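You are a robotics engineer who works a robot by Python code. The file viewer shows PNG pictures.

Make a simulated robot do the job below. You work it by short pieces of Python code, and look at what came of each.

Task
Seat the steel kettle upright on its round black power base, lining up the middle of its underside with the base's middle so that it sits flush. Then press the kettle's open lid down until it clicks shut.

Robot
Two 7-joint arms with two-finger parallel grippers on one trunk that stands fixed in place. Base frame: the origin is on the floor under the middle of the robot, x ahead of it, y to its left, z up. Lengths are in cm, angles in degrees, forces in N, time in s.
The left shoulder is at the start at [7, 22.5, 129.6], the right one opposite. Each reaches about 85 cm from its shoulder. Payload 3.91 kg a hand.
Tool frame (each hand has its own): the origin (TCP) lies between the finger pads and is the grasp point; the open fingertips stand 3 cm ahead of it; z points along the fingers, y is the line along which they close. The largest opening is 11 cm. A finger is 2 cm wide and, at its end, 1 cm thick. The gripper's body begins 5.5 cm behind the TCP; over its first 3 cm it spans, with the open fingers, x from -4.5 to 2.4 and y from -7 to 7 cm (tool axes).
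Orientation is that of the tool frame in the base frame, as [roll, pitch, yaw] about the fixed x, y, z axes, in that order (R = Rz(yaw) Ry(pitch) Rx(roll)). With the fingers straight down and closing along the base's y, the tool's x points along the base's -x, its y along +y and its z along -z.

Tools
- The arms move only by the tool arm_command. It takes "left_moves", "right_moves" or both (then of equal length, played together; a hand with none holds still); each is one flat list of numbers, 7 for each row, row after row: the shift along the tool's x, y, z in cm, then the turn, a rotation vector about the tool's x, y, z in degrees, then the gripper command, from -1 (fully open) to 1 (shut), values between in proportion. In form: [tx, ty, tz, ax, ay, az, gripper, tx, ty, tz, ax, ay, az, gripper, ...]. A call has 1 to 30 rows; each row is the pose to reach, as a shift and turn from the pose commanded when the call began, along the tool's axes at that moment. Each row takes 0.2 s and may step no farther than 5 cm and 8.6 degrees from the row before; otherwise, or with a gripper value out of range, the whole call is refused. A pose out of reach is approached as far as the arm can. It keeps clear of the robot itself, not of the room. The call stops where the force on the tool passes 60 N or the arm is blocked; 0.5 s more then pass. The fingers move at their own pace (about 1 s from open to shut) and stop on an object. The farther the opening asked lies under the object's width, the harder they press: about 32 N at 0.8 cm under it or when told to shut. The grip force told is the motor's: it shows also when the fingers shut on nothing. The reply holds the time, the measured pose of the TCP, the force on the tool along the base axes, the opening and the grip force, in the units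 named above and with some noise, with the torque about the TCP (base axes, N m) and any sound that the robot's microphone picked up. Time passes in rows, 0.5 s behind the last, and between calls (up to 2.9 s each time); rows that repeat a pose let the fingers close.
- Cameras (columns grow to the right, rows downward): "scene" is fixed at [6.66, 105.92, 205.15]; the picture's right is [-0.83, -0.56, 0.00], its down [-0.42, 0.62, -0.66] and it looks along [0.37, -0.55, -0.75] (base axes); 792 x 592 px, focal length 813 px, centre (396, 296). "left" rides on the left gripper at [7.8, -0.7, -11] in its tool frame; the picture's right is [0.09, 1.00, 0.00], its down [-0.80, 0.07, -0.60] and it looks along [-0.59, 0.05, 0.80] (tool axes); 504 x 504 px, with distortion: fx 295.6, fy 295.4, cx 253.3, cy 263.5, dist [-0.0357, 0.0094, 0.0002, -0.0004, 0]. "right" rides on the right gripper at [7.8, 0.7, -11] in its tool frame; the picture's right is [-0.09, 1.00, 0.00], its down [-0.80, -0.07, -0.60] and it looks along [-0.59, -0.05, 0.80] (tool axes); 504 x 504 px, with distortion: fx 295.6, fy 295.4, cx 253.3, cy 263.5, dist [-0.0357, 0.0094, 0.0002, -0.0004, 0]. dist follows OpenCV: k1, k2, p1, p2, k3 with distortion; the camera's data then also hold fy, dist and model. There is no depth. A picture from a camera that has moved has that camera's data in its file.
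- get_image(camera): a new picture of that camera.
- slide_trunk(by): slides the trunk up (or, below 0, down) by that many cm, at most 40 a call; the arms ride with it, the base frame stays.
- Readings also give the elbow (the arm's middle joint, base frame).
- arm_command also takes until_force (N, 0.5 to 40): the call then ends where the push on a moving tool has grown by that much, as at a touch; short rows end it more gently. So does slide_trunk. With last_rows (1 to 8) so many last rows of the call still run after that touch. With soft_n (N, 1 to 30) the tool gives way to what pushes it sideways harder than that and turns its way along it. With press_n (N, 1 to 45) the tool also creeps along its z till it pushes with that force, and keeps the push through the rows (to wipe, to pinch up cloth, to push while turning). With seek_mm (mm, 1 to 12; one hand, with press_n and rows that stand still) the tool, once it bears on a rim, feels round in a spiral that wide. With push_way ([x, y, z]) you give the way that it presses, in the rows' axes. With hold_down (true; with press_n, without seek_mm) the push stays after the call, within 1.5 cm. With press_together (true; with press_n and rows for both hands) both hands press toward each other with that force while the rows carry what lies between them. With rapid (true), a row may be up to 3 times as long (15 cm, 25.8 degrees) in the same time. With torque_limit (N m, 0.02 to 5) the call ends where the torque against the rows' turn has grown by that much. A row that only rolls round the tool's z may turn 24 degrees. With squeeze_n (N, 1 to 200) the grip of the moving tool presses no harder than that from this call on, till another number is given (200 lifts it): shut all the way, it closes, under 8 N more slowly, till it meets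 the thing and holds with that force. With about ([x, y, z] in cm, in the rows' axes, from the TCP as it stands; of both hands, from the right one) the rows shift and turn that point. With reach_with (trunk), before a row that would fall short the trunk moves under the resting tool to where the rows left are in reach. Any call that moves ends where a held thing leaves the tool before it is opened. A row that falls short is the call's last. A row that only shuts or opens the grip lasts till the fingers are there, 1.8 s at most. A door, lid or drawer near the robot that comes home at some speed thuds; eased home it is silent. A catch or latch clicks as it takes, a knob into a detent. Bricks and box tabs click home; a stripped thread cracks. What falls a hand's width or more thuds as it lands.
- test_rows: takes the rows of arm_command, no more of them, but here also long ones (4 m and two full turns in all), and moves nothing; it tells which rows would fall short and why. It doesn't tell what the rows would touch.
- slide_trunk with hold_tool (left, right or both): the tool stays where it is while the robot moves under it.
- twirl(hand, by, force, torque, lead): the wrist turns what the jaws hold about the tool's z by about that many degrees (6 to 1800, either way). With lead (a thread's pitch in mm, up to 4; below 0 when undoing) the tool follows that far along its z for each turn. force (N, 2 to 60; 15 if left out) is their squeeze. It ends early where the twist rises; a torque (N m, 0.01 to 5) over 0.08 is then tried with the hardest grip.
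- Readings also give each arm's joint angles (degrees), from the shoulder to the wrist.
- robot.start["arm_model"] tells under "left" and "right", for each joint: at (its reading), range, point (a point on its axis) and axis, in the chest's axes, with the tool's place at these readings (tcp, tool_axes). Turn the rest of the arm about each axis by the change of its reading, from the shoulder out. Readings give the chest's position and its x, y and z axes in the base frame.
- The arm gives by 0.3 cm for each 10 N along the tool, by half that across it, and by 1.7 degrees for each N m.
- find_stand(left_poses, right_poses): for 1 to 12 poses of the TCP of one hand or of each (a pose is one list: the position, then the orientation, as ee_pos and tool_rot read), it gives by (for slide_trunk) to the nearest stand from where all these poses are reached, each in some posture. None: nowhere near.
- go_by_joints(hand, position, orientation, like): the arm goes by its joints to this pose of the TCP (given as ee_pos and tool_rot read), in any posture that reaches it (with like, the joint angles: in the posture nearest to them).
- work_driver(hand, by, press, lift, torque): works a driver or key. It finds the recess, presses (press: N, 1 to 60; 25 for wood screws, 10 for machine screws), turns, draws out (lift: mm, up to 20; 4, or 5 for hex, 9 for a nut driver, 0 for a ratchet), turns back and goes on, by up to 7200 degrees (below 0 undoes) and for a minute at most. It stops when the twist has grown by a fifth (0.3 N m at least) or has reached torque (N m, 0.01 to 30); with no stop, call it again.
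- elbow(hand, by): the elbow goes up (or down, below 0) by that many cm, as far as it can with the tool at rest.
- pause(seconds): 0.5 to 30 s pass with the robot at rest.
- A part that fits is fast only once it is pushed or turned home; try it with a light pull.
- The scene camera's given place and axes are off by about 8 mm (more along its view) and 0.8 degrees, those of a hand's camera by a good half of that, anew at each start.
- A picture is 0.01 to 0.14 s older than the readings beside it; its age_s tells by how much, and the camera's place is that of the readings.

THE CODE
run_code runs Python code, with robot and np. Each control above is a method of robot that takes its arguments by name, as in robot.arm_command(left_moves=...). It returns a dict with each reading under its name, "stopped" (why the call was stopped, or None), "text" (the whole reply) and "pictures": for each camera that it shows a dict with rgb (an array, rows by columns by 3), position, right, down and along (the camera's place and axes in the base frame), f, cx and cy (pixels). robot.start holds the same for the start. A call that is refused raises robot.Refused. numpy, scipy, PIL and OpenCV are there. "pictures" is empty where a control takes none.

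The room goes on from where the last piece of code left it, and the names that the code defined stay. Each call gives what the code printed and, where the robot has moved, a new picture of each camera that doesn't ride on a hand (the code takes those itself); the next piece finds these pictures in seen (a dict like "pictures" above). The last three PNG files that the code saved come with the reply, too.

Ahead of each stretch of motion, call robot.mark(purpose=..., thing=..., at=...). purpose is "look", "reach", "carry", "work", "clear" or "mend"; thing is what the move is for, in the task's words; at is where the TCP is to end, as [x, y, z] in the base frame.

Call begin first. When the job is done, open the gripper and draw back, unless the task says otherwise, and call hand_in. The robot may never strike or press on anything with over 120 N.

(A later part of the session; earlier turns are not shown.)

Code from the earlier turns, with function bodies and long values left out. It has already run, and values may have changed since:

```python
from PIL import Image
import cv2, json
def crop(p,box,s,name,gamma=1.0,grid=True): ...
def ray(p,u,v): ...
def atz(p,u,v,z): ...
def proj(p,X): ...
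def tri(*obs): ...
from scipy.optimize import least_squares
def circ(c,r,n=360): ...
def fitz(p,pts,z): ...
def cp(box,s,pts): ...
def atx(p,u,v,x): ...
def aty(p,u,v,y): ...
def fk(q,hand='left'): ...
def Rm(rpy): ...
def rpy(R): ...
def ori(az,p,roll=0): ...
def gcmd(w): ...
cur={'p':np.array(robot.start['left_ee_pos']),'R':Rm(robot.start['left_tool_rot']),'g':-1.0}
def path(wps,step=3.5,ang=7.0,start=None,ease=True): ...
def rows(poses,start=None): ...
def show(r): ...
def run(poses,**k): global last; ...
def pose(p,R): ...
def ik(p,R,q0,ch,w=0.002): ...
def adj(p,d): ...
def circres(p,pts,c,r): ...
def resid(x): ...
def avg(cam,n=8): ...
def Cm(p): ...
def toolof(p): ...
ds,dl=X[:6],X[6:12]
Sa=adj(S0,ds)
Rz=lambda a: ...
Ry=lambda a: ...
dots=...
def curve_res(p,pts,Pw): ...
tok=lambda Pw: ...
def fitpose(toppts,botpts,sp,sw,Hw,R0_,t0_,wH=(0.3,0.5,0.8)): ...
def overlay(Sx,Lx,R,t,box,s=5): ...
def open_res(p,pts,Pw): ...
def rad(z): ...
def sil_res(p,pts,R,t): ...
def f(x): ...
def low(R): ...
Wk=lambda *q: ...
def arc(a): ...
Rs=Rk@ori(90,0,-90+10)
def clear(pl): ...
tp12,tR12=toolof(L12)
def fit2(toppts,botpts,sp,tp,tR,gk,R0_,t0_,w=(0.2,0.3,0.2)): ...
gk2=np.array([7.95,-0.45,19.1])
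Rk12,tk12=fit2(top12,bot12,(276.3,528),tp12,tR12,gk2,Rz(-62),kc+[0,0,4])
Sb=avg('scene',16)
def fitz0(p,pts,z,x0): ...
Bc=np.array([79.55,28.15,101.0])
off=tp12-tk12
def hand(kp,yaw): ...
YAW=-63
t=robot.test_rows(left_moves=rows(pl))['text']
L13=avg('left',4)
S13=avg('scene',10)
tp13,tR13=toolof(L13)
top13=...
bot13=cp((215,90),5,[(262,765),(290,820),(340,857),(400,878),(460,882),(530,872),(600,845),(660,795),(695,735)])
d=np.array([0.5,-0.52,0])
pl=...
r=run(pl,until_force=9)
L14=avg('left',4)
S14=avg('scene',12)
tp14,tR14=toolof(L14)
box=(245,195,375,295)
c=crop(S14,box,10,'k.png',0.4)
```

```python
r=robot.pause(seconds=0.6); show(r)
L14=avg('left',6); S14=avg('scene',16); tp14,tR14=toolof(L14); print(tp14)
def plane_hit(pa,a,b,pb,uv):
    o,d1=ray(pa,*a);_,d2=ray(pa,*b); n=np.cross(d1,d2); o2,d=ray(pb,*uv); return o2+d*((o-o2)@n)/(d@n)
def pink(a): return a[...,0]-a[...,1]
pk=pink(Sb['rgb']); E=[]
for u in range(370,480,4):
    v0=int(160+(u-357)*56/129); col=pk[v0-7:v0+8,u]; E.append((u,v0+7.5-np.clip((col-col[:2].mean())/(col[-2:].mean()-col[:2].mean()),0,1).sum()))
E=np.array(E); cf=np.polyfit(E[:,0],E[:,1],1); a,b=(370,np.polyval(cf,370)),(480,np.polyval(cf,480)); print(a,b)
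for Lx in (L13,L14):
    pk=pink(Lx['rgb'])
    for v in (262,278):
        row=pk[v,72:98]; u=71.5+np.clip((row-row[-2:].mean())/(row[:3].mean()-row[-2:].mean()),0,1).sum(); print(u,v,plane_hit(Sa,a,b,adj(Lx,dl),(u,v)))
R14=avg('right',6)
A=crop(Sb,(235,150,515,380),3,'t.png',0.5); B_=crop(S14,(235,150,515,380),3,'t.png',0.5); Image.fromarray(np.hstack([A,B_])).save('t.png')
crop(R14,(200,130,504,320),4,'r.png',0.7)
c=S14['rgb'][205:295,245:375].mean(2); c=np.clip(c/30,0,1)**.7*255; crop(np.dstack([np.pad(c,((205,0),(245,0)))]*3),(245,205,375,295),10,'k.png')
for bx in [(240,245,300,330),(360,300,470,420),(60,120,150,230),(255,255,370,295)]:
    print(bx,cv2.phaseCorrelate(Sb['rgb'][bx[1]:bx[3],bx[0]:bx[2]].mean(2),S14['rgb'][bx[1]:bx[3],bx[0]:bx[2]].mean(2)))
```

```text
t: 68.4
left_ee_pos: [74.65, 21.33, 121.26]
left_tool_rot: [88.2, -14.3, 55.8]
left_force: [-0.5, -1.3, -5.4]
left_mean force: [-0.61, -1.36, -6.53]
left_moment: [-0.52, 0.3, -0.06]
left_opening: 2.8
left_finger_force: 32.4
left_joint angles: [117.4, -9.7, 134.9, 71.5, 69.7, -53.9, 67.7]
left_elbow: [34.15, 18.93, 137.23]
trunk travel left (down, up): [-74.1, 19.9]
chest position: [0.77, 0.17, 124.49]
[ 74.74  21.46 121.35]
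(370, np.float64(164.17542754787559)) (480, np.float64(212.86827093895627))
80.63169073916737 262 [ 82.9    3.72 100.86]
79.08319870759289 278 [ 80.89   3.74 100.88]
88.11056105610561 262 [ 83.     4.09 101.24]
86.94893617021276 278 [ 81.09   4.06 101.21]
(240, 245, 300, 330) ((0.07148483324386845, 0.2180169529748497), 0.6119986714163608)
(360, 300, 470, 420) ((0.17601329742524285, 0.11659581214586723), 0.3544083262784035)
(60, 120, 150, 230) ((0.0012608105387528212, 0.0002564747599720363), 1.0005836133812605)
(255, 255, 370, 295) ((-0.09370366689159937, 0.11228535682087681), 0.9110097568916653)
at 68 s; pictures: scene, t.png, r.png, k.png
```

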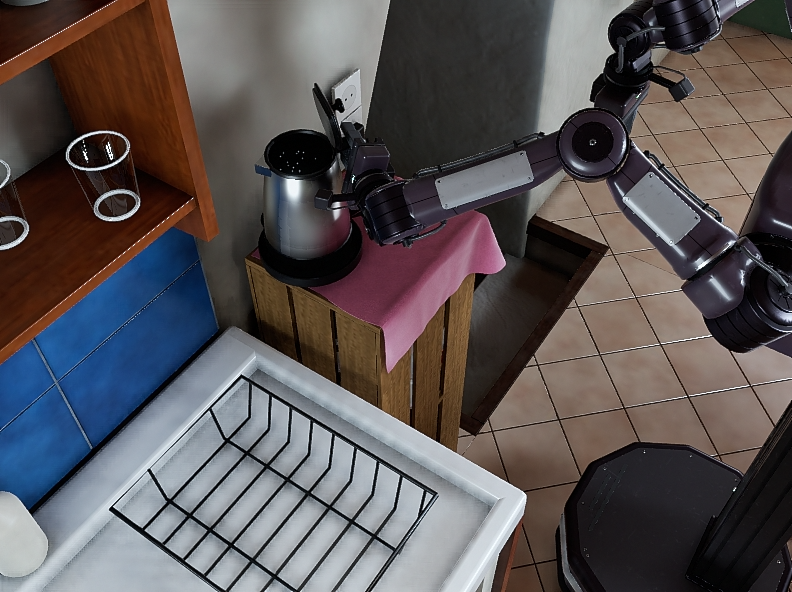

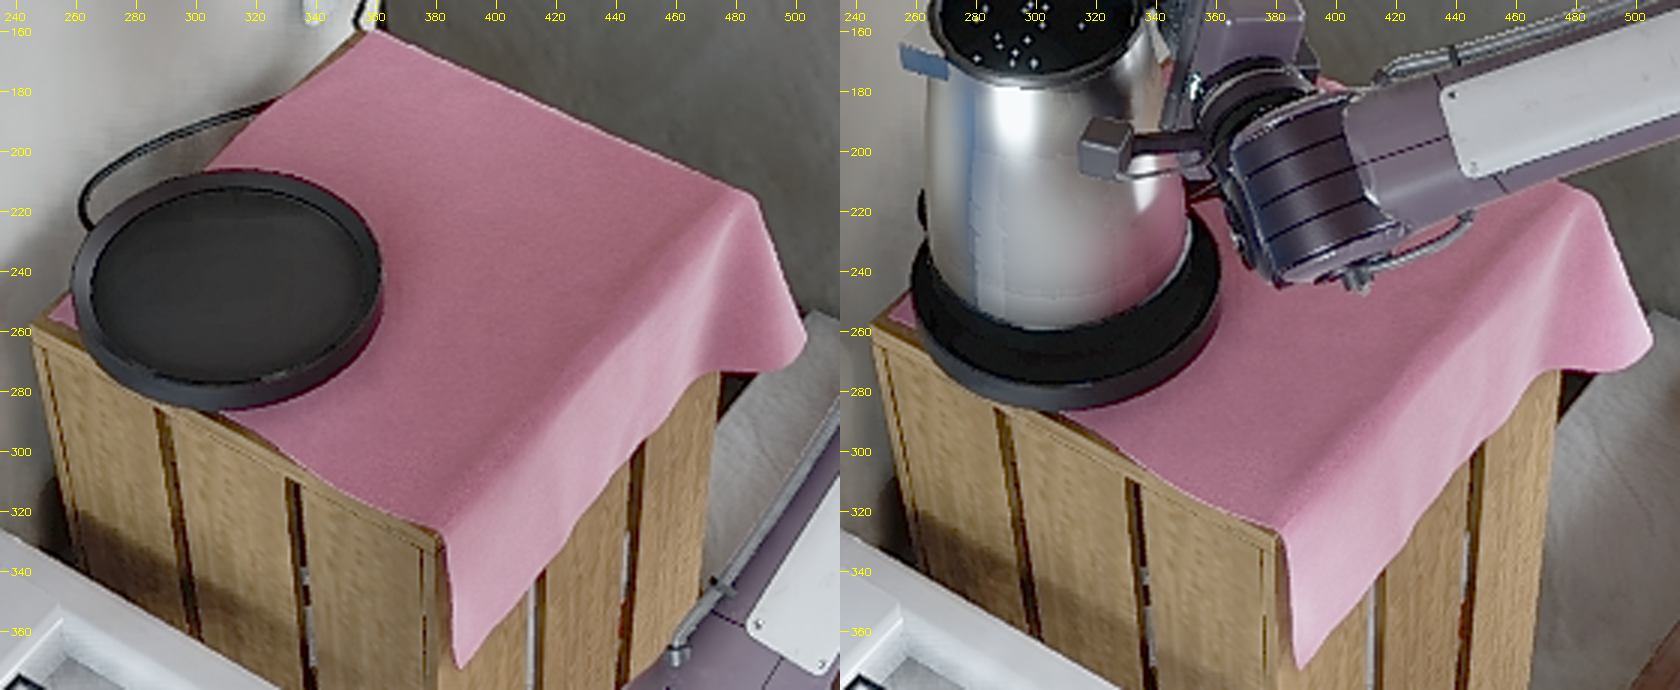

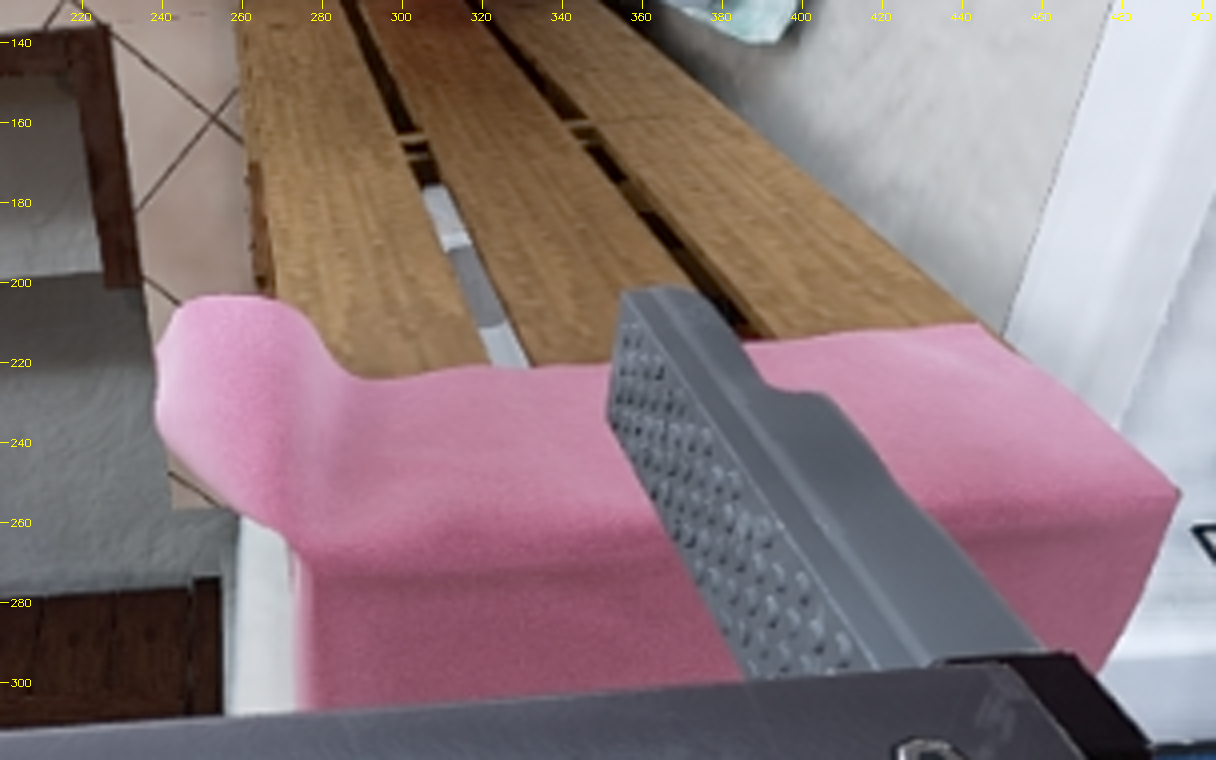

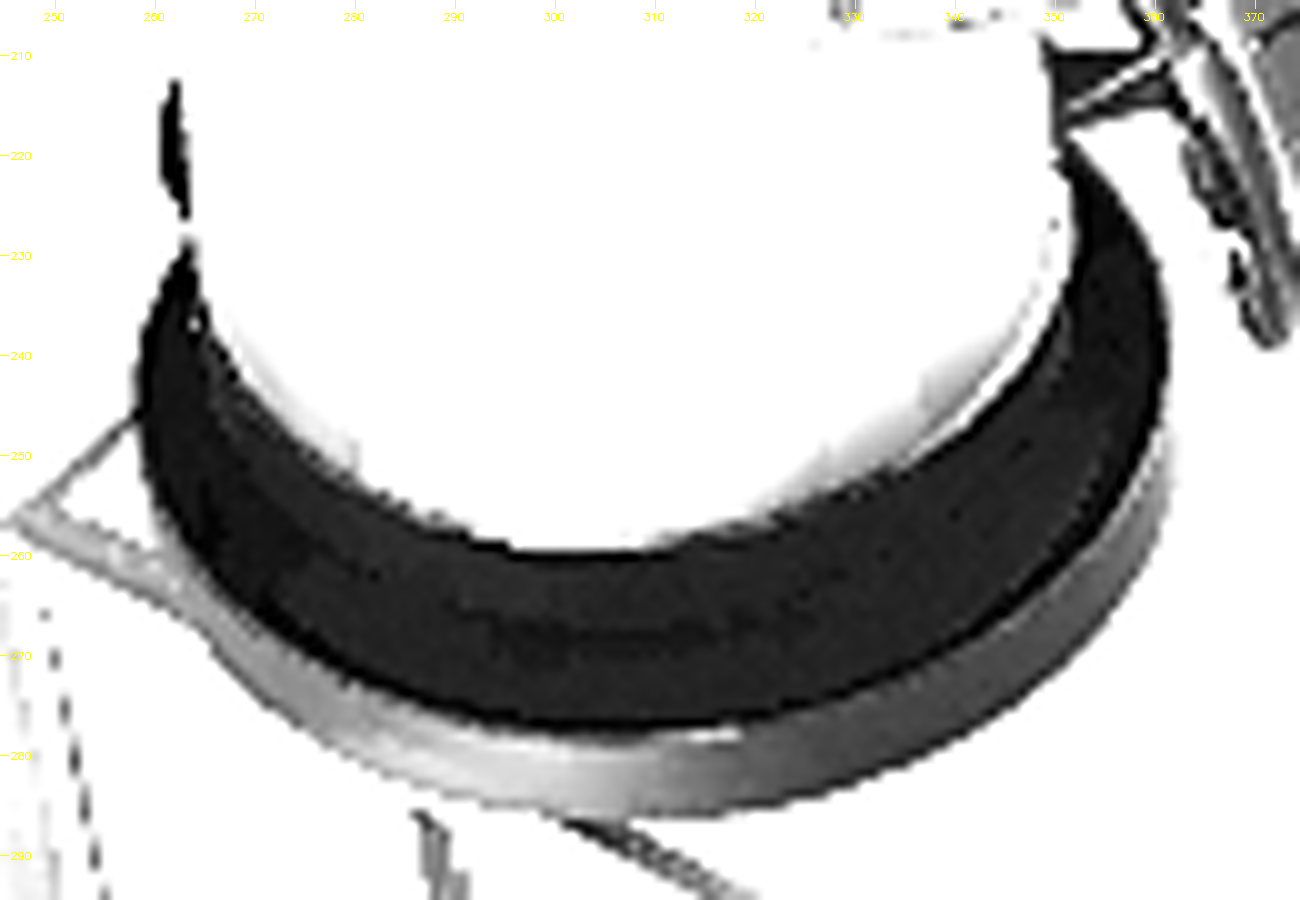

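```python
Bc=np.array([78.94,28.83,101.9])
cur.update(p=tp14.copy(),R=Rz(YAW)@Rs)
tgt=np.array([74.25,22.3,122.0])
pl=[(tp14+[0,0,0.3],cur['R'],1.0),(tp14+[0,0,0.55],cur['R'],1.0)]+[(np.r_[tp14[:2]+(tgt-tp14)[:2]*a,122.0],cur['R'],1.0) for a in (0.2,0.5,0.8,1)]
robot.mark(purpose='mend',thing='steel kettle',at=[float(v) for v in tgt])
r=run(pl)
L15=avg('left',4); S15=avg('scene',16); tp15,tR15=toolof(L15); print(tp15,tp15[2]-19.1)
def band(Sx,zf):
    # lower edge of the steel, found along columns
    g=Sx['rgb'].mean(2); pts=[]
    for u in range(272,346,3):
        col=g[225:272,u]; i=np.where(col>45)[0]; i=i[np.r_[np.diff(i)>3,True]][0]
        hi=np.median(col[max(i-4,0):i]); w=np.clip((col[i-2:i+3]-4)/(hi-4),0,1); pts.append((u,225+i-2.5+w.sum()))
    Q=np.array([atz(Sa,u,v,zf) for u,v in pts])[:,:2]
    s=least_squares(lambda a:np.linalg.norm(Q-a,axis=1)-7.87,[79,28.5],loss='soft_l1',f_scale=0.05); return s.x,np.abs(s.fun).mean()
for nm,Sx,tp in (('13',S13,tp13),('14',S14,tp14),('15',S15,tp15)): print(nm,band(Sx,tp[2]-19.1+2.5),tp)
box=(245,195,375,295); c=crop(S15,box,10,'k.png',0.4)
dots(c,Sa,circ((*Bc[:2],tp15[2]-18.9),7.85,48),box,10); dots(c,Sa,circ((*Bc[:2],102.55),9.2,48),box,10,(0,255,0)); Image.fromarray(c).save('k.png')
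```

```text
t: 70.5
left_ee_pos: [74.29, 22.31, 121.87]
left_tool_rot: [88.7, -13.7, 55.7]
left_force: [-0.1, 1.0, -12.8]
left_moment: [-0.62, 0.51, 0.02]
left_opening: 2.8
left_finger_force: 32.4
left_joint angles: [118.0, -9.2, 133.5, 72.1, 72.2, -53.5, 67.0]
left_elbow: [33.83, 19.0, 137.31]
left joints allow a turn about the tool's z of: [60.0, -110.0]
trunk travel left (down, up): [-74.1, 19.9]
chest position: [0.79, 0.19, 124.57]
[ 74.17  22.53 121.77] 102.66930499318966
13 (array([79.19, 28.59]), np.float64(0.30724784146949363)) [ 74.36  22.17 122.83]
14 (array([81.32, 28.46]), np.float64(0.8312493120799695)) [ 74.74  21.46 121.35]
Traceback (most recent call last):
  File "code42", line 17, in <module>
    for nm,Sx,tp in (('13',S13,tp13),('14',S14,tp14),('15',S15,tp15)): print(nm,band(Sx,tp[2]-19.1+2.5),tp)
                                                                                ~~~~^^^^^^^^^^^^^^^^^^^
  File "code42", line 13, in band
    col=g[225:272,u]; i=np.where(col>45)[0]; i=i[np.r_[np.diff(i)>3,True]][0]
                                               ~^^^^^^^^^^^^^^^^^^^^^^^^^^
IndexError: boolean index did not match indexed array along axis 0; size of axis is 0 but size of corresponding boolean axis is 1
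at 70 s; pictures: scene
```

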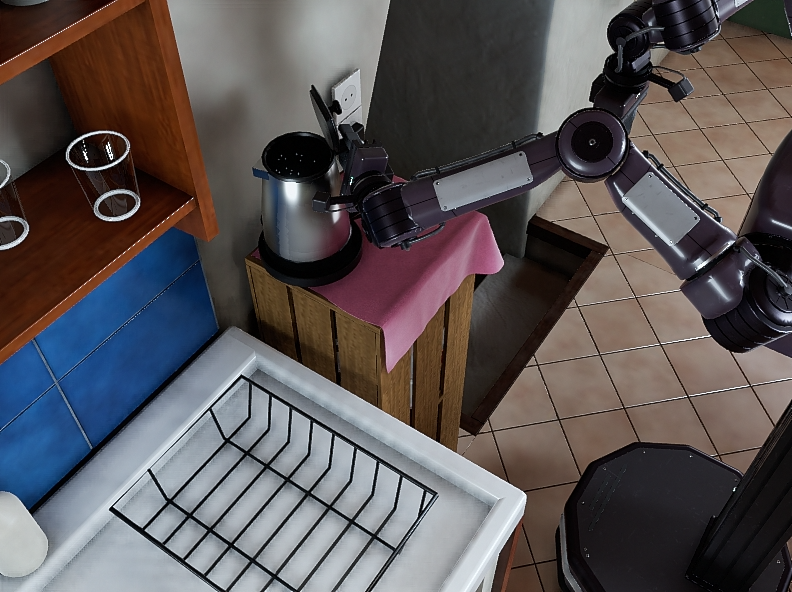

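```python
from scipy.ndimage import map_coordinates
def band(Sx,zf,r=7.87):
    g=np.log(Sx['rgb'].mean(2)+12); t=np.radians(np.linspace(133-88,133+88,90)); best=(-1e9,)
    for x in np.arange(77.3,81.3,0.05):
        for y in np.arange(26.6,30.6,0.05):
            f=lambda rr:map_coordinates(g,proj(Sa,np.c_[x+rr*np.cos(t),y+rr*np.sin(t),np.full(90,zf)]).T[::-1],order=1)
            sc=(f(r-0.2)-f(r+0.2)).mean()
            if sc>best[0]: best=(sc,x,y)
    return np.array(best)
for nm,Sx,tp in (('13',S13,tp13),('14',S14,tp14),('15',S15,tp15)): print(nm,band(Sx,tp[2]-19.1+2.6),tp)
box=(245,195,375,295); c=crop(S15,box,10,'k.png',0.4)
dots(c,Sa,circ((*Bc[:2],tp15[2]-18.9),7.85,48),box,10); dots(c,Sa,circ((*Bc[:2],tp15[2]-16.5),7.87,48),box,10,(0,120,255)); dots(c,Sa,circ((*Bc[:2],102.55),9.2,48),box,10,(0,255,0)); Image.fromarray(c).save('k.png')
```

```text
13 [ 1.21 79.   28.55] [ 74.36  22.17 122.83]
14 [ 0.97 79.65 28.15] [ 74.74  21.46 121.35]
15 [ 1.27 79.15 28.95] [ 74.17  22.53 121.77]
at 70 s; pictures: k.png
```

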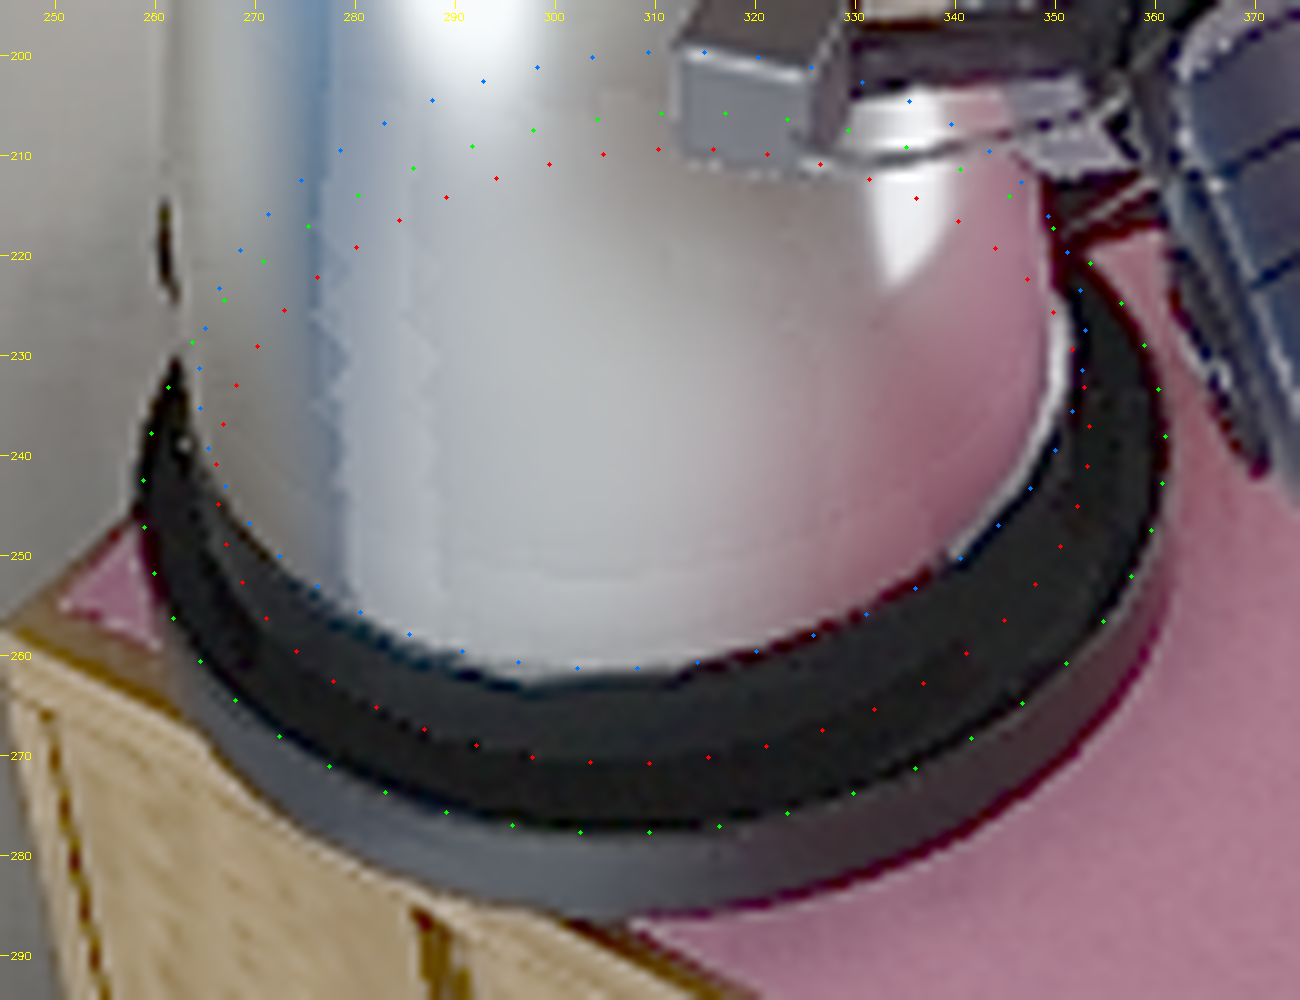

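```python
cur['p']=tp15.copy(); d=np.array([-0.25,-0.25,0])
pl=[(tp15+d*a+[0,0,-z],cur['R'],1.0) for a,z in [(0.6,0.1),(1,0.25),(1,0.4),(1,0.55),(1,0.7),(1,0.82),(1,0.94),(1,1.06),(1,1.18),(1,1.3),(1,1.45),(1,1.6),(1,1.75),(1,1.9),(1,2.1)]]
robot.mark(purpose='carry',thing='steel kettle',at=[float(v) for v in tp15+d+[0,0,-0.9]])
r=run(pl,until_force=11)
L16=avg('left',4); S16=avg('scene',16); tp16,tR16=toolof(L16); print(tp16,tp16[2]-19.1)
print(band(S16,tp16[2]-16.5),'if on floor',band(S16,Bc[2]+2.6))
box=(245,195,375,295); c=crop(S16,box,10,'k.png',0.4)
dots(c,Sa,circ((*Bc[:2],Bc[2]+0.2),7.85,48),box,10); dots(c,Sa,circ((*Bc[:2],Bc[2]+2.6),7.87,48),box,10,(0,120,255)); dots(c,Sa,circ((*Bc[:2],102.55),9.2,48),box,10,(0,255,0)); Image.fromarray(c).save('k.png')
```

```text
t: 73.3
left_ee_pos: [73.87, 21.92, 120.89]
left_tool_rot: [88.4, -14.2, 55.8]
left_force: [-0.4, -1.7, -3.9]
left_moment: [-0.36, 0.42, 0.01]
left_opening: 2.76
left_finger_force: 31.9
left_joint angles: [117.1, -9.6, 133.8, 72.6, 72.4, -54.5, 65.6]
left_elbow: [34.04, 18.99, 136.94]
left joints allow a turn about the tool's z of: [60.0, -110.0]
trunk travel left (down, up): [-74.1, 19.9]
chest position: [0.66, 0.17, 124.6]
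stopped in row 11 (left hand): the force on the tool changed by as much as was asked; the commanded pose now lies on the row's line, as far along as the tool got
[ 74.05  22.04 120.94] 101.83879704545186
[ 1.26 78.95 28.65] if on floor [ 1.27 78.9  28.7 ]
at 73 s; pictures: scene, k.png
```

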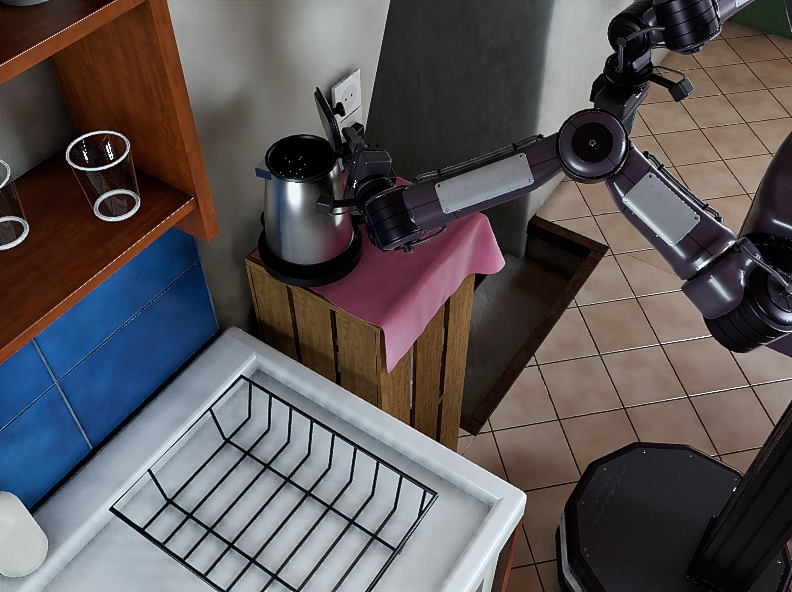

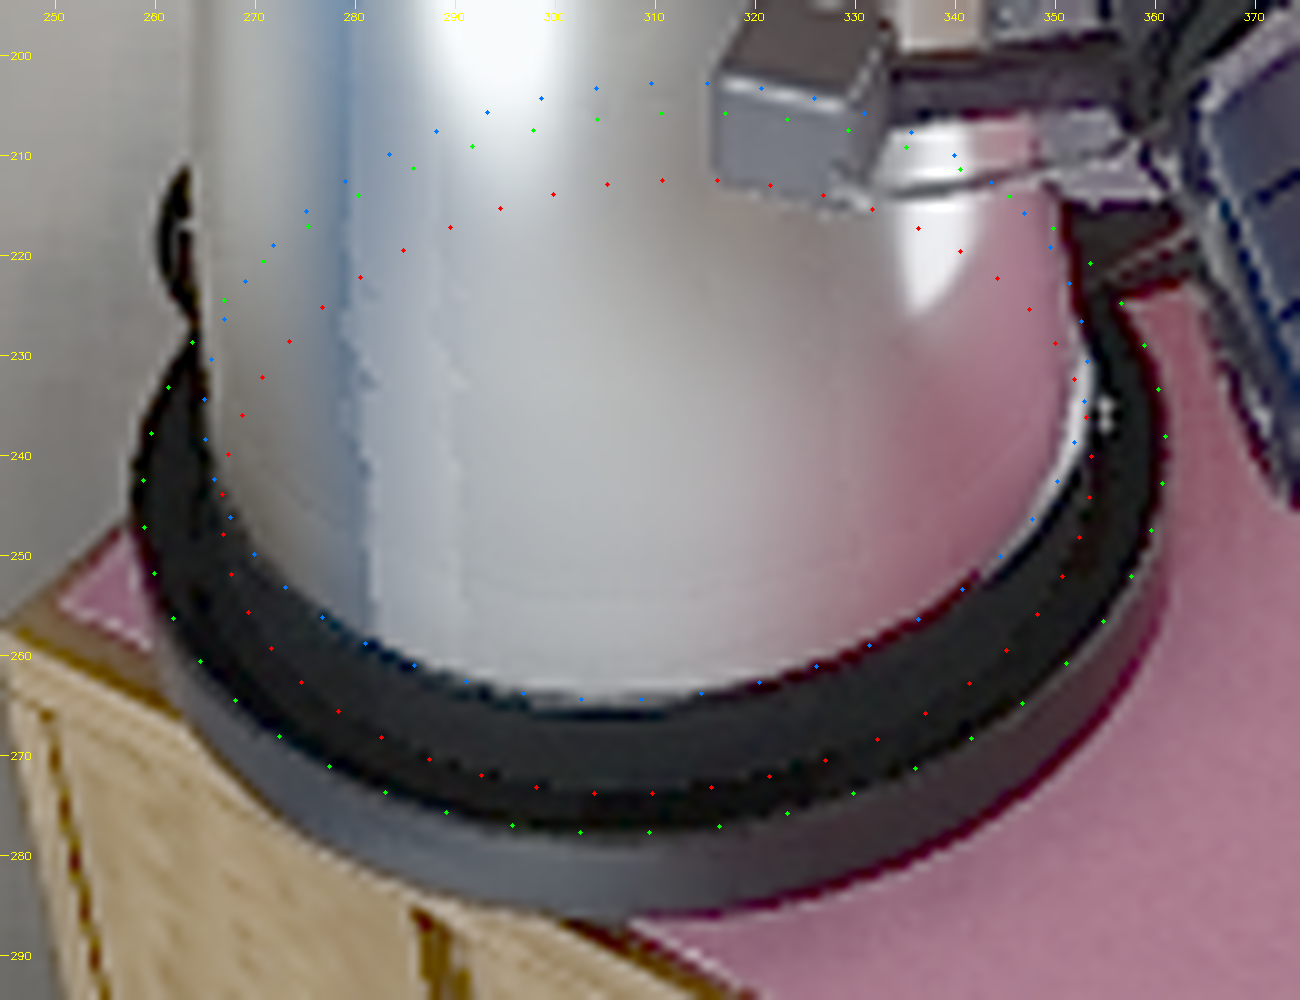

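```python
cur.update(p=tp16.copy(),R=Rz(YAW)@Rs); Rh=cur['R']
Rk=Rz(-124.0); kc=np.array([78.9,28.8,101.85]); print('tcp in kettle',Rk.T@(tp16-kc))
g39=gcmd(3.9); st=dict(cur); st['g']=g39
back=tp16-4.2*Rh[:,2]-0.15*Rh[:,0]
Rp=Rk@ori(90,0,-90+8)
pl=[(cur['p'],Rh,g39)]+path([(back,Rh,g39),(Wk(8.7,-6.6,20.5),Rh,gcmd(3.4)),(Wk(9.7,-5.8,26.5),Rp,gcmd(0.8)),(Wk(9.9,-1.7,28.6),Rp,1.0)],step=1.8,ang=6,start=st)
t=robot.test_rows(left_moves=rows(pl))['text']; print(len(pl),t,clear(pl).min(0))
if 'every row' in t:
    robot.mark(purpose='clear',thing='steel kettle',at=[float(v) for v in back])
    r=run(pl[:1])
    robot.mark(purpose='reach',thing="kettle's open lid",at=[float(v) for v in pl[-1][0]])
    r=run(pl[1:])
L17=avg('left',4); S17=avg('scene',16); tp17,tR17=toolof(L17); print(tp17,cur['p'])
print('on floor',band(S17,Bc[2]+2.6))
box=(235,70,395,295); c=crop(S17,box,5,'k.png',0.45)
dots(c,Sa,circ((*Bc[:2],Bc[2]+2.6),7.87,48),box,5,(0,120,255),1); dots(c,Sa,circ((*Bc[:2],Bc[2]+18.9),6.02,48),box,5,(255,0,0),1); dots(c,Sa,circ((*Bc[:2],102.55),9.2,48),box,5,(0,255,0),1); Image.fromarray(c).save('k.png')
crop(L17,(0,0,504,330),3,'l.png',0.55)
```

```text
tcp in kettle [ 8.32 -0.24 19.09]
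13 every row is in reach [0.23 0.39 0.19]
t: 75.3
left_ee_pos: [73.91, 22.15, 120.78]
left_tool_rot: [88.6, -14.3, 55.6]
left_force: [0.1, -0.5, 0.4]
left_mean force: [0.05, -0.13, -0.9]
left_moment: [0.0, -0.01, -0.04]
left_opening: 3.95
left_finger_force: 0.1
left_joint angles: [116.8, -9.3, 133.9, 72.1, 72.1, -54.4, 65.9]
left_elbow: [34.19, 19.26, 136.75]
left joints allow a turn about the tool's z of: [60.0, -110.0]
trunk travel left (down, up): [-74.1, 19.9]
chest position: [0.46, 0.03, 124.7]
t: 78.2
left_ee_pos: [71.84, 21.57, 130.35]
left_tool_rot: [90.0, -7.9, 56.0]
left_force: [0.1, -0.1, -0.3]
left_moment: [-0.01, 0.03, 0.02]
left_opening: 0.0
left_finger_force: 25.3
left_joint angles: [133.4, -9.3, 138.9, 79.7, 70.7, -40.6, 73.9]
left_elbow: [29.63, 18.96, 143.77]
left joints allow a turn about the tool's z of: [70.0, -100.0]
trunk travel left (down, up): [-74.1, 19.9]
chest position: [0.52, 0.06, 124.45]
[ 71.87  21.65 130.44] [ 71.95  21.54 130.45]
on floor [ 1.31 78.9  28.7 ]
at 78 s; pictures: scene, k.png, l.png
```

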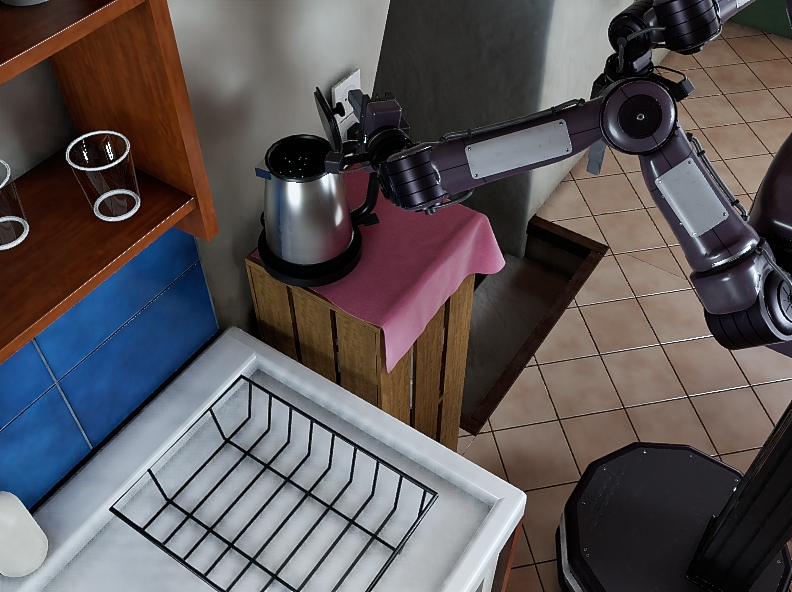

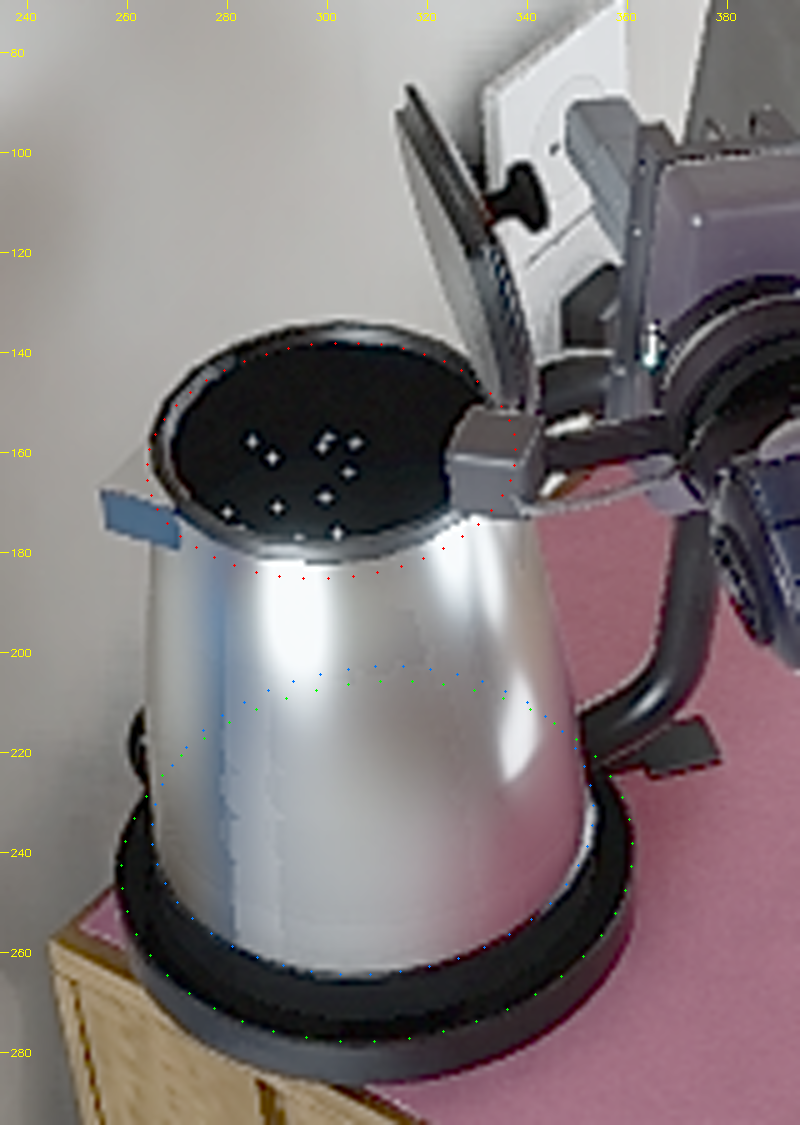

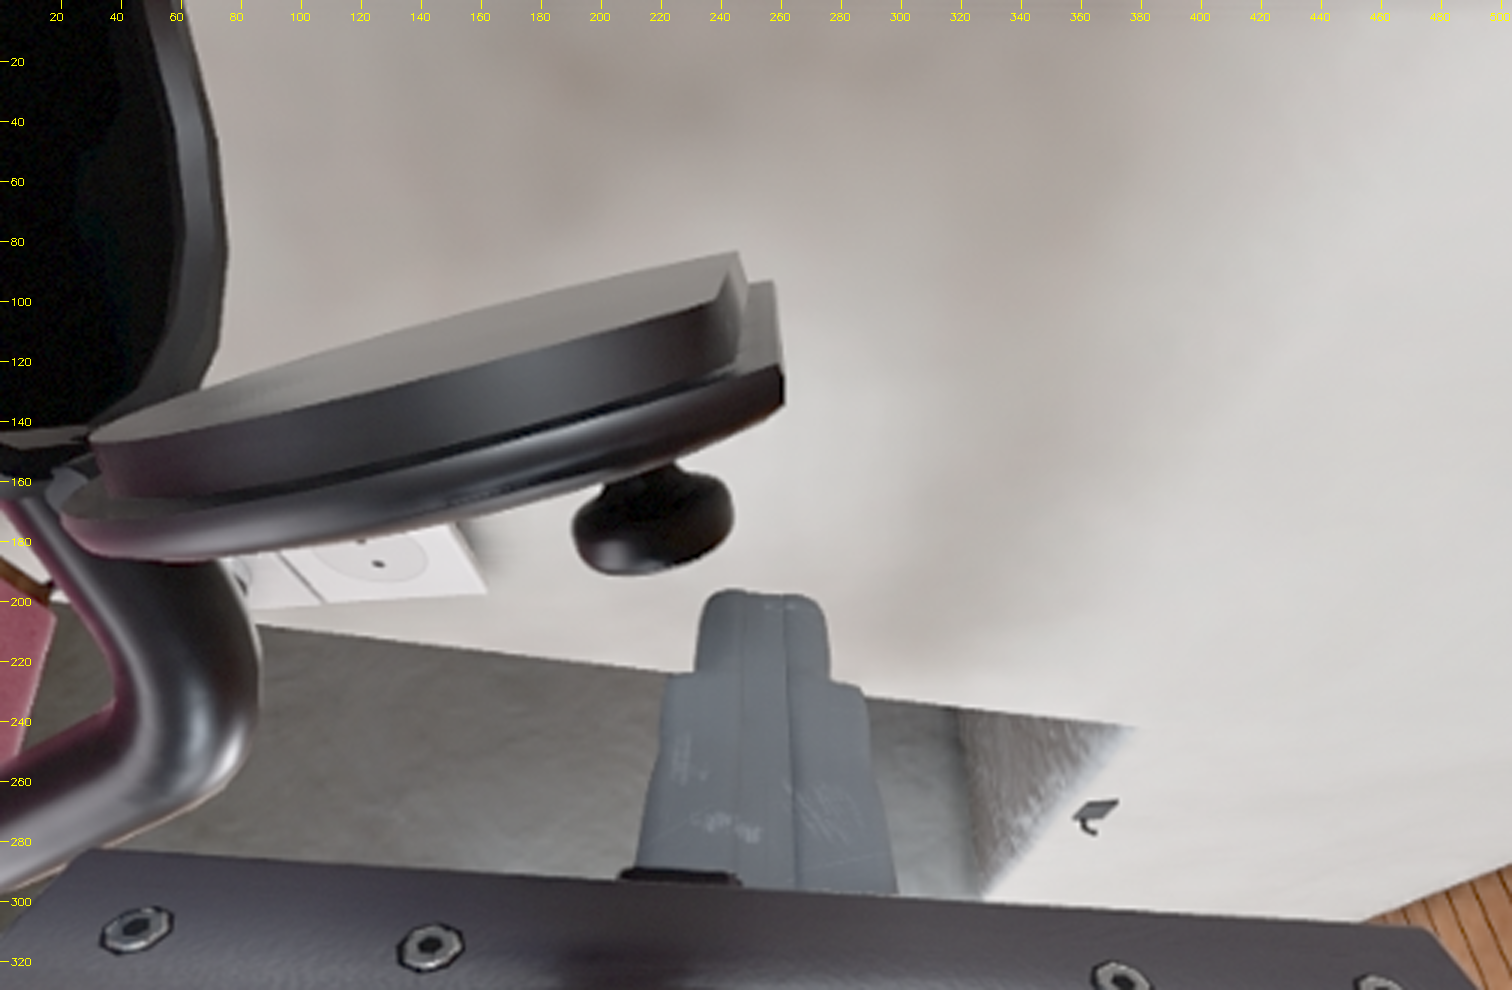

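```python
La17=adj(L17,dl)
kq=lambda P_:Rk.T@(P_-kc)
kn17,e=tri((Sa,340.7,108.8),(La17,217.3,173)); print('knob',kn17,kq(kn17),e,'range by size',2.38*295.6/53.8,(kn17-La17['position'])@La17['along'])
cf_,e=tri((Sa,315.7,87),(La17,257.5,93)); print('far corner',kq(cf_),e)
def aty_k(p,u,v,y):
    o,d=ray(p,u,v); o=kq(o); d=Rk.T@d; return o+d*(y-o[1])/d[1]
y0=kq(kn17)[1]
a,b=aty_k(La17,257.5,93,y0+4.4),aty_k(La17,260.3,120.7,y0-4.4); print(a,b,np.degrees(np.arctan2(a[2]-b[2],8.8)),np.degrees(np.arctan2(a[0]-b[0],8.8)))
print('hinge',aty_k(La17,20,163,y0-1.3))
# true verticals seen by the hand camera
for A_,B_ in [((86,207.3),(377,241.3)),((86,202),(161,196.5))]:
    n=np.cross(ray(La17,*A_)[1],ray(La17,*B_)[1]); print('vertical misses plane by',np.degrees(np.arcsin(n[2]/np.linalg.norm(n))))
print('socket',tri((Sa,351,94.3),(La17,125.5,187.7)),tri((Sa,359.5,69),(La17,162,197)),'cloth corner',tri((Sa,361,160),(La17,18,205)))
top17=cp((235,70),5,[(149,440),(160,490),(195,532),(250,557),(310,563),(380,552),(440,520),(470,370),(420,335),(350,320),(280,327),(210,358),(165,400)])
for z in (120.7,121.1,121.5): print(z,fitz(Sa,top17,z))
crop(S17,(245,120,385,295),7,'k.png',0.4)
a=crop(L13,(120,0,330,260),3,'t.png',0.55); b=crop(L16,(120,0,330,260),3,'t.png',0.55); Image.fromarray(np.hstack([a,b])).save('t.png')
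crop(L17,(0,60,290,260),5,'l.png',0.5)
```

```text
knob [ 74.85  22.75 129.06] [ 7.28  0.03 27.21] [0.06, 0.06] range by size 13.076728624535317 12.92853724822017
far corner [ 4.75  4.4  29.13] [0.03, 0.03]
[ 4.72  4.43 29.13] [ 4.34 -4.37 29.14] -0.06648564557968031 2.474008702042572
hinge [ 5.91 -1.27 19.73]
vertical misses plane by -9.095803696486147
vertical misses plane by 1.090357165651219
socket (array([ 90.5 ,  -0.29, 112.44]), [0.06, 0.06]) (array([ 90.54,  -3.31, 116.52]), [0.03, 0.03]) cloth corner (array([87.91,  0.85, 98.21]), [0.16, 0.16])
120.7 (array([79.78, 28.06,  6.04]), np.float64(0.2789969651044748))
121.1 (array([79.44, 28.42,  6.01]), np.float64(0.2776905783161334))
121.5 (array([79.1 , 28.79,  5.98]), np.float64(0.27638419173757267))
at 78 s; pictures: k.png, t.png, l.png
```

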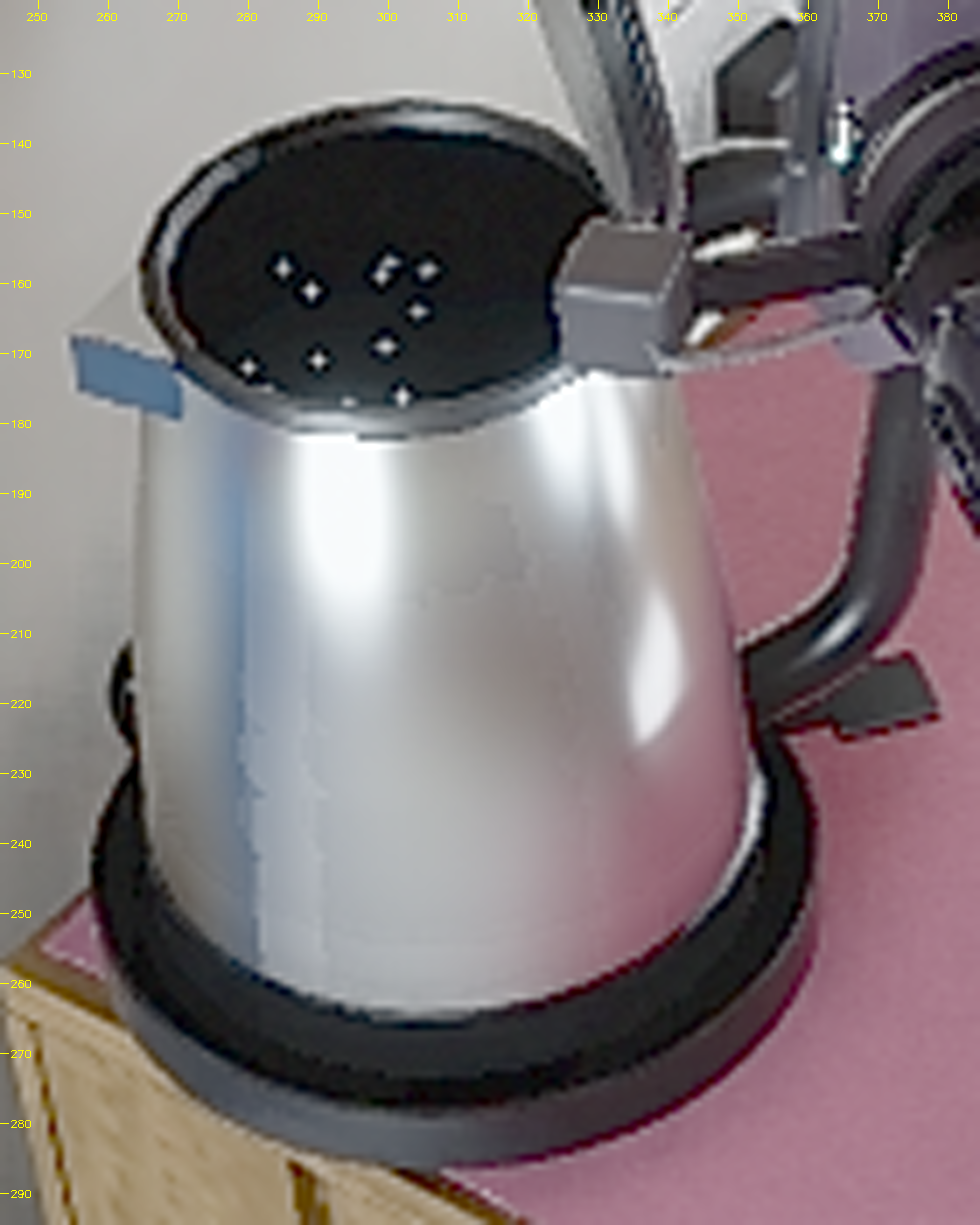

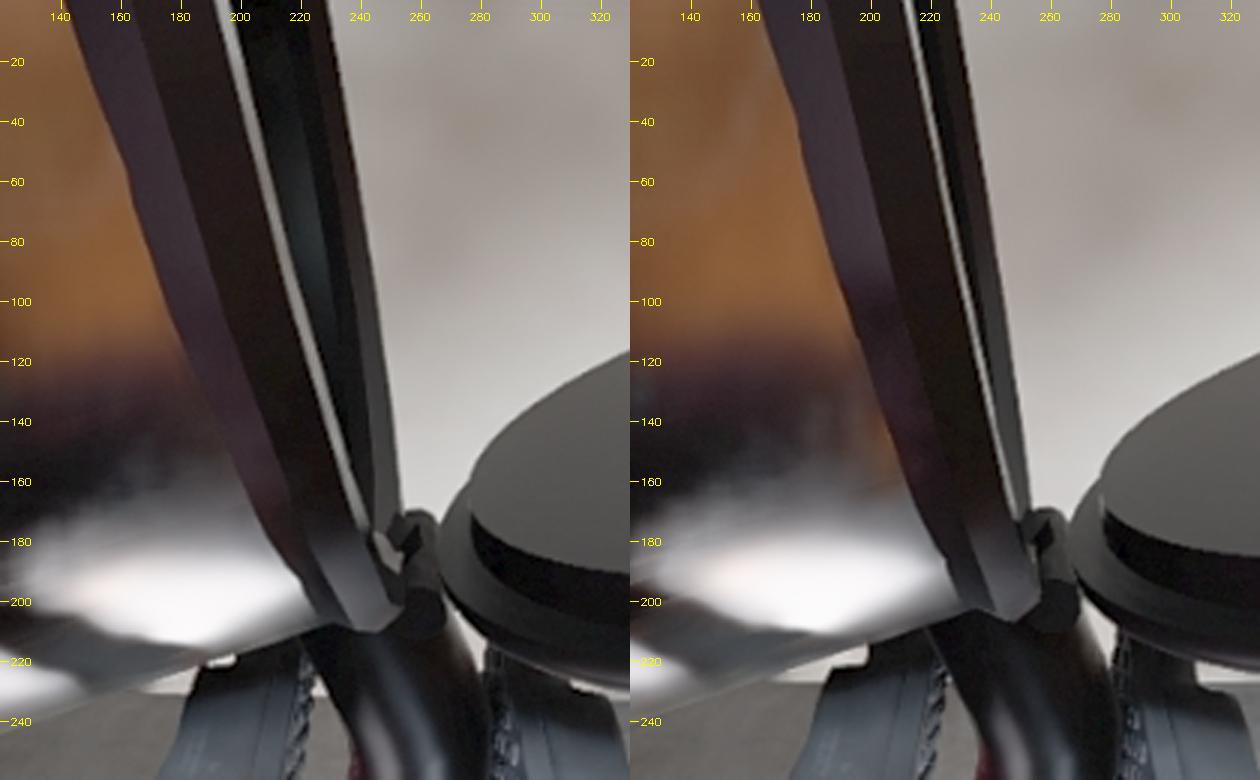

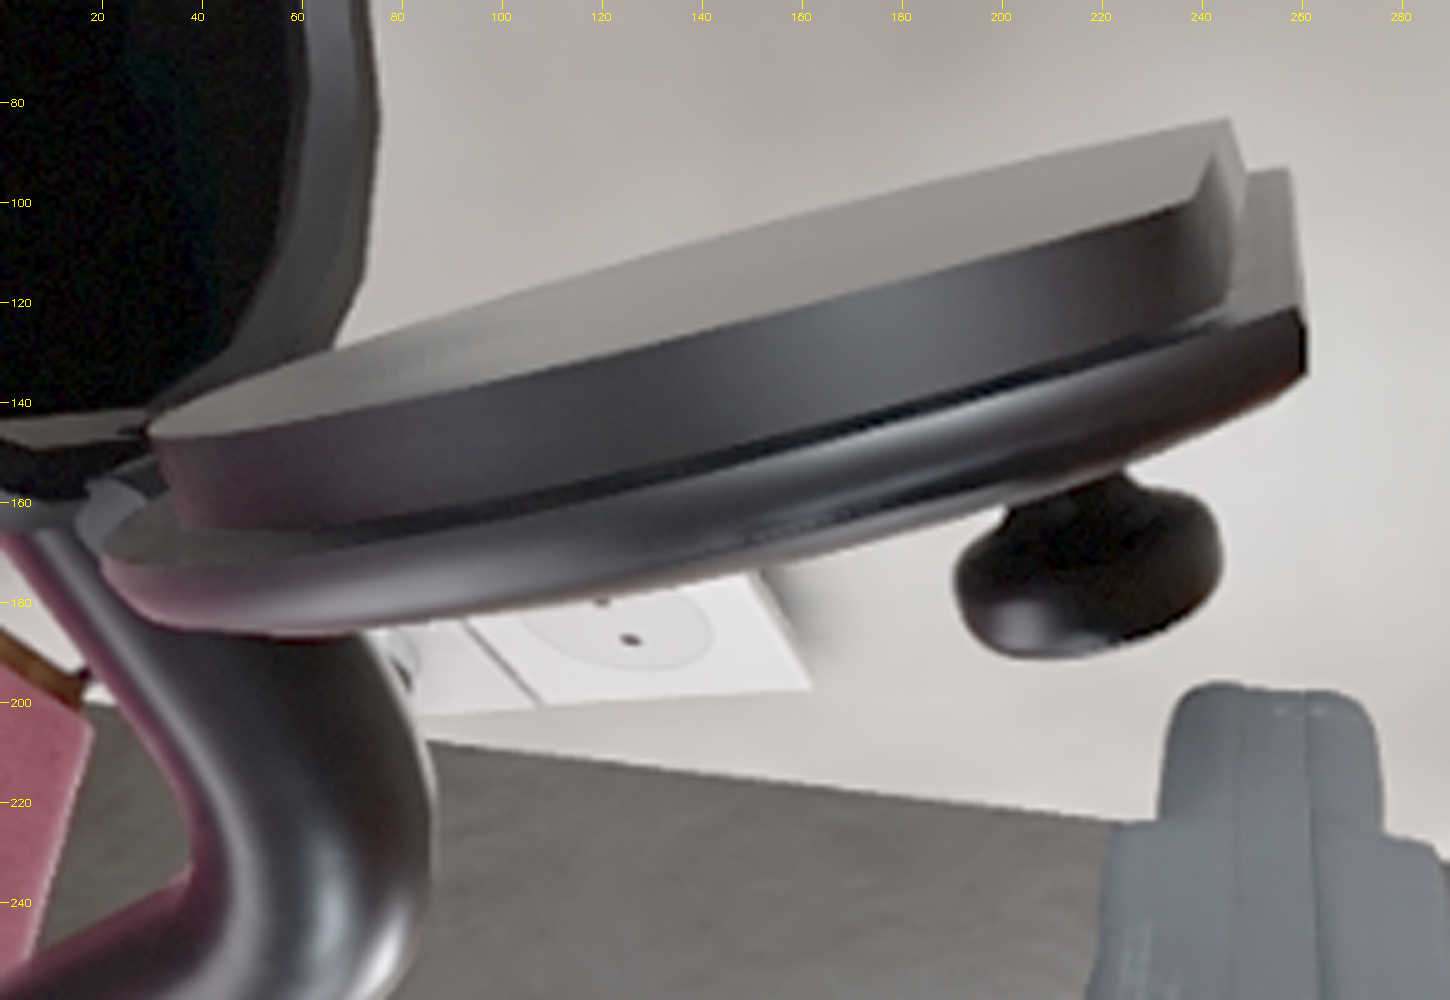

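```python
cur['p']=tp17.copy()
hgk=np.array([6.05,0,19.7])
def lidpose(a,dz=0):
    f=(82-min(a,82))/82; Rl=ori(90,0,-90+8-23*f)
    c=hgk+Ry(a)@np.array([-7.3,0,2.8])+[0,0.3*f,dz]
    return (Wk(*(c-Rl@np.array([0.9,-0.95,1.7]))),Rk@Rl,1.0)
pl=[lidpose(a) for a in (88,83,78,72,66,60,54,48,42,36,30,24,19,14,10,7,4.5,2.5,1,0)]+[lidpose(0,-z) for z in (0.12,0.24,0.36,0.5,0.65,0.8,1.0)]
print(kq(cur['p']),[kq(p[0]) for p in pl[:3]],kq(pl[19][0]))
t=robot.test_rows(left_moves=rows(pl))['text']; print(t)
if 'every row' in t:
    robot.mark(purpose='work',thing="kettle's open lid",at=[float(v) for v in pl[19][0]])
    r=run(pl,until_force=12)
    L18=avg('left',4); S18=avg('scene',12); tp18,tR18=toolof(L18); print(kq(tp18))
    crop(S18,(225,70,385,295),5,'k.png',0.45); crop(L18,(0,0,504,330),3,'l.png',0.55)
```

```text
[ 9.86 -1.83 28.59] [array([ 9.62, -1.7 , 27.91]), array([ 8.96, -1.7 , 28.1 ]), array([ 8.28, -1.69, 28.26])] [-0.63 -1.4  23.65]
every row is in reach
t: 85.6
left_ee_pos: [78.18, 30.07, 125.36]
left_tool_rot: [89.4, 14.8, 55.7]
left_force: [0.5, 0.6, 5.4]
left_moment: [-0.04, -0.08, 0.03]
left_opening: 0.0
left_finger_force: 24.3
left_joint angles: [111.7, 1.2, 123.3, 50.2, 66.8, -52.3, 113.8]
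left_elbow: [35.21, 24.69, 134.73]
left joints allow a turn about the tool's z of: [360.0, -70.0]
trunk travel left (down, up): [-74.1, 19.9]
chest position: [0.47, 0.2, 124.64]
heard: click
stopped in row 27 (left hand): the force on the tool changed by as much as was asked; the commanded pose now lies on the row's line, as far along as the tool got
[-0.7  -1.37 23.74]
at 86 s; pictures: scene, k.png, l.png
```

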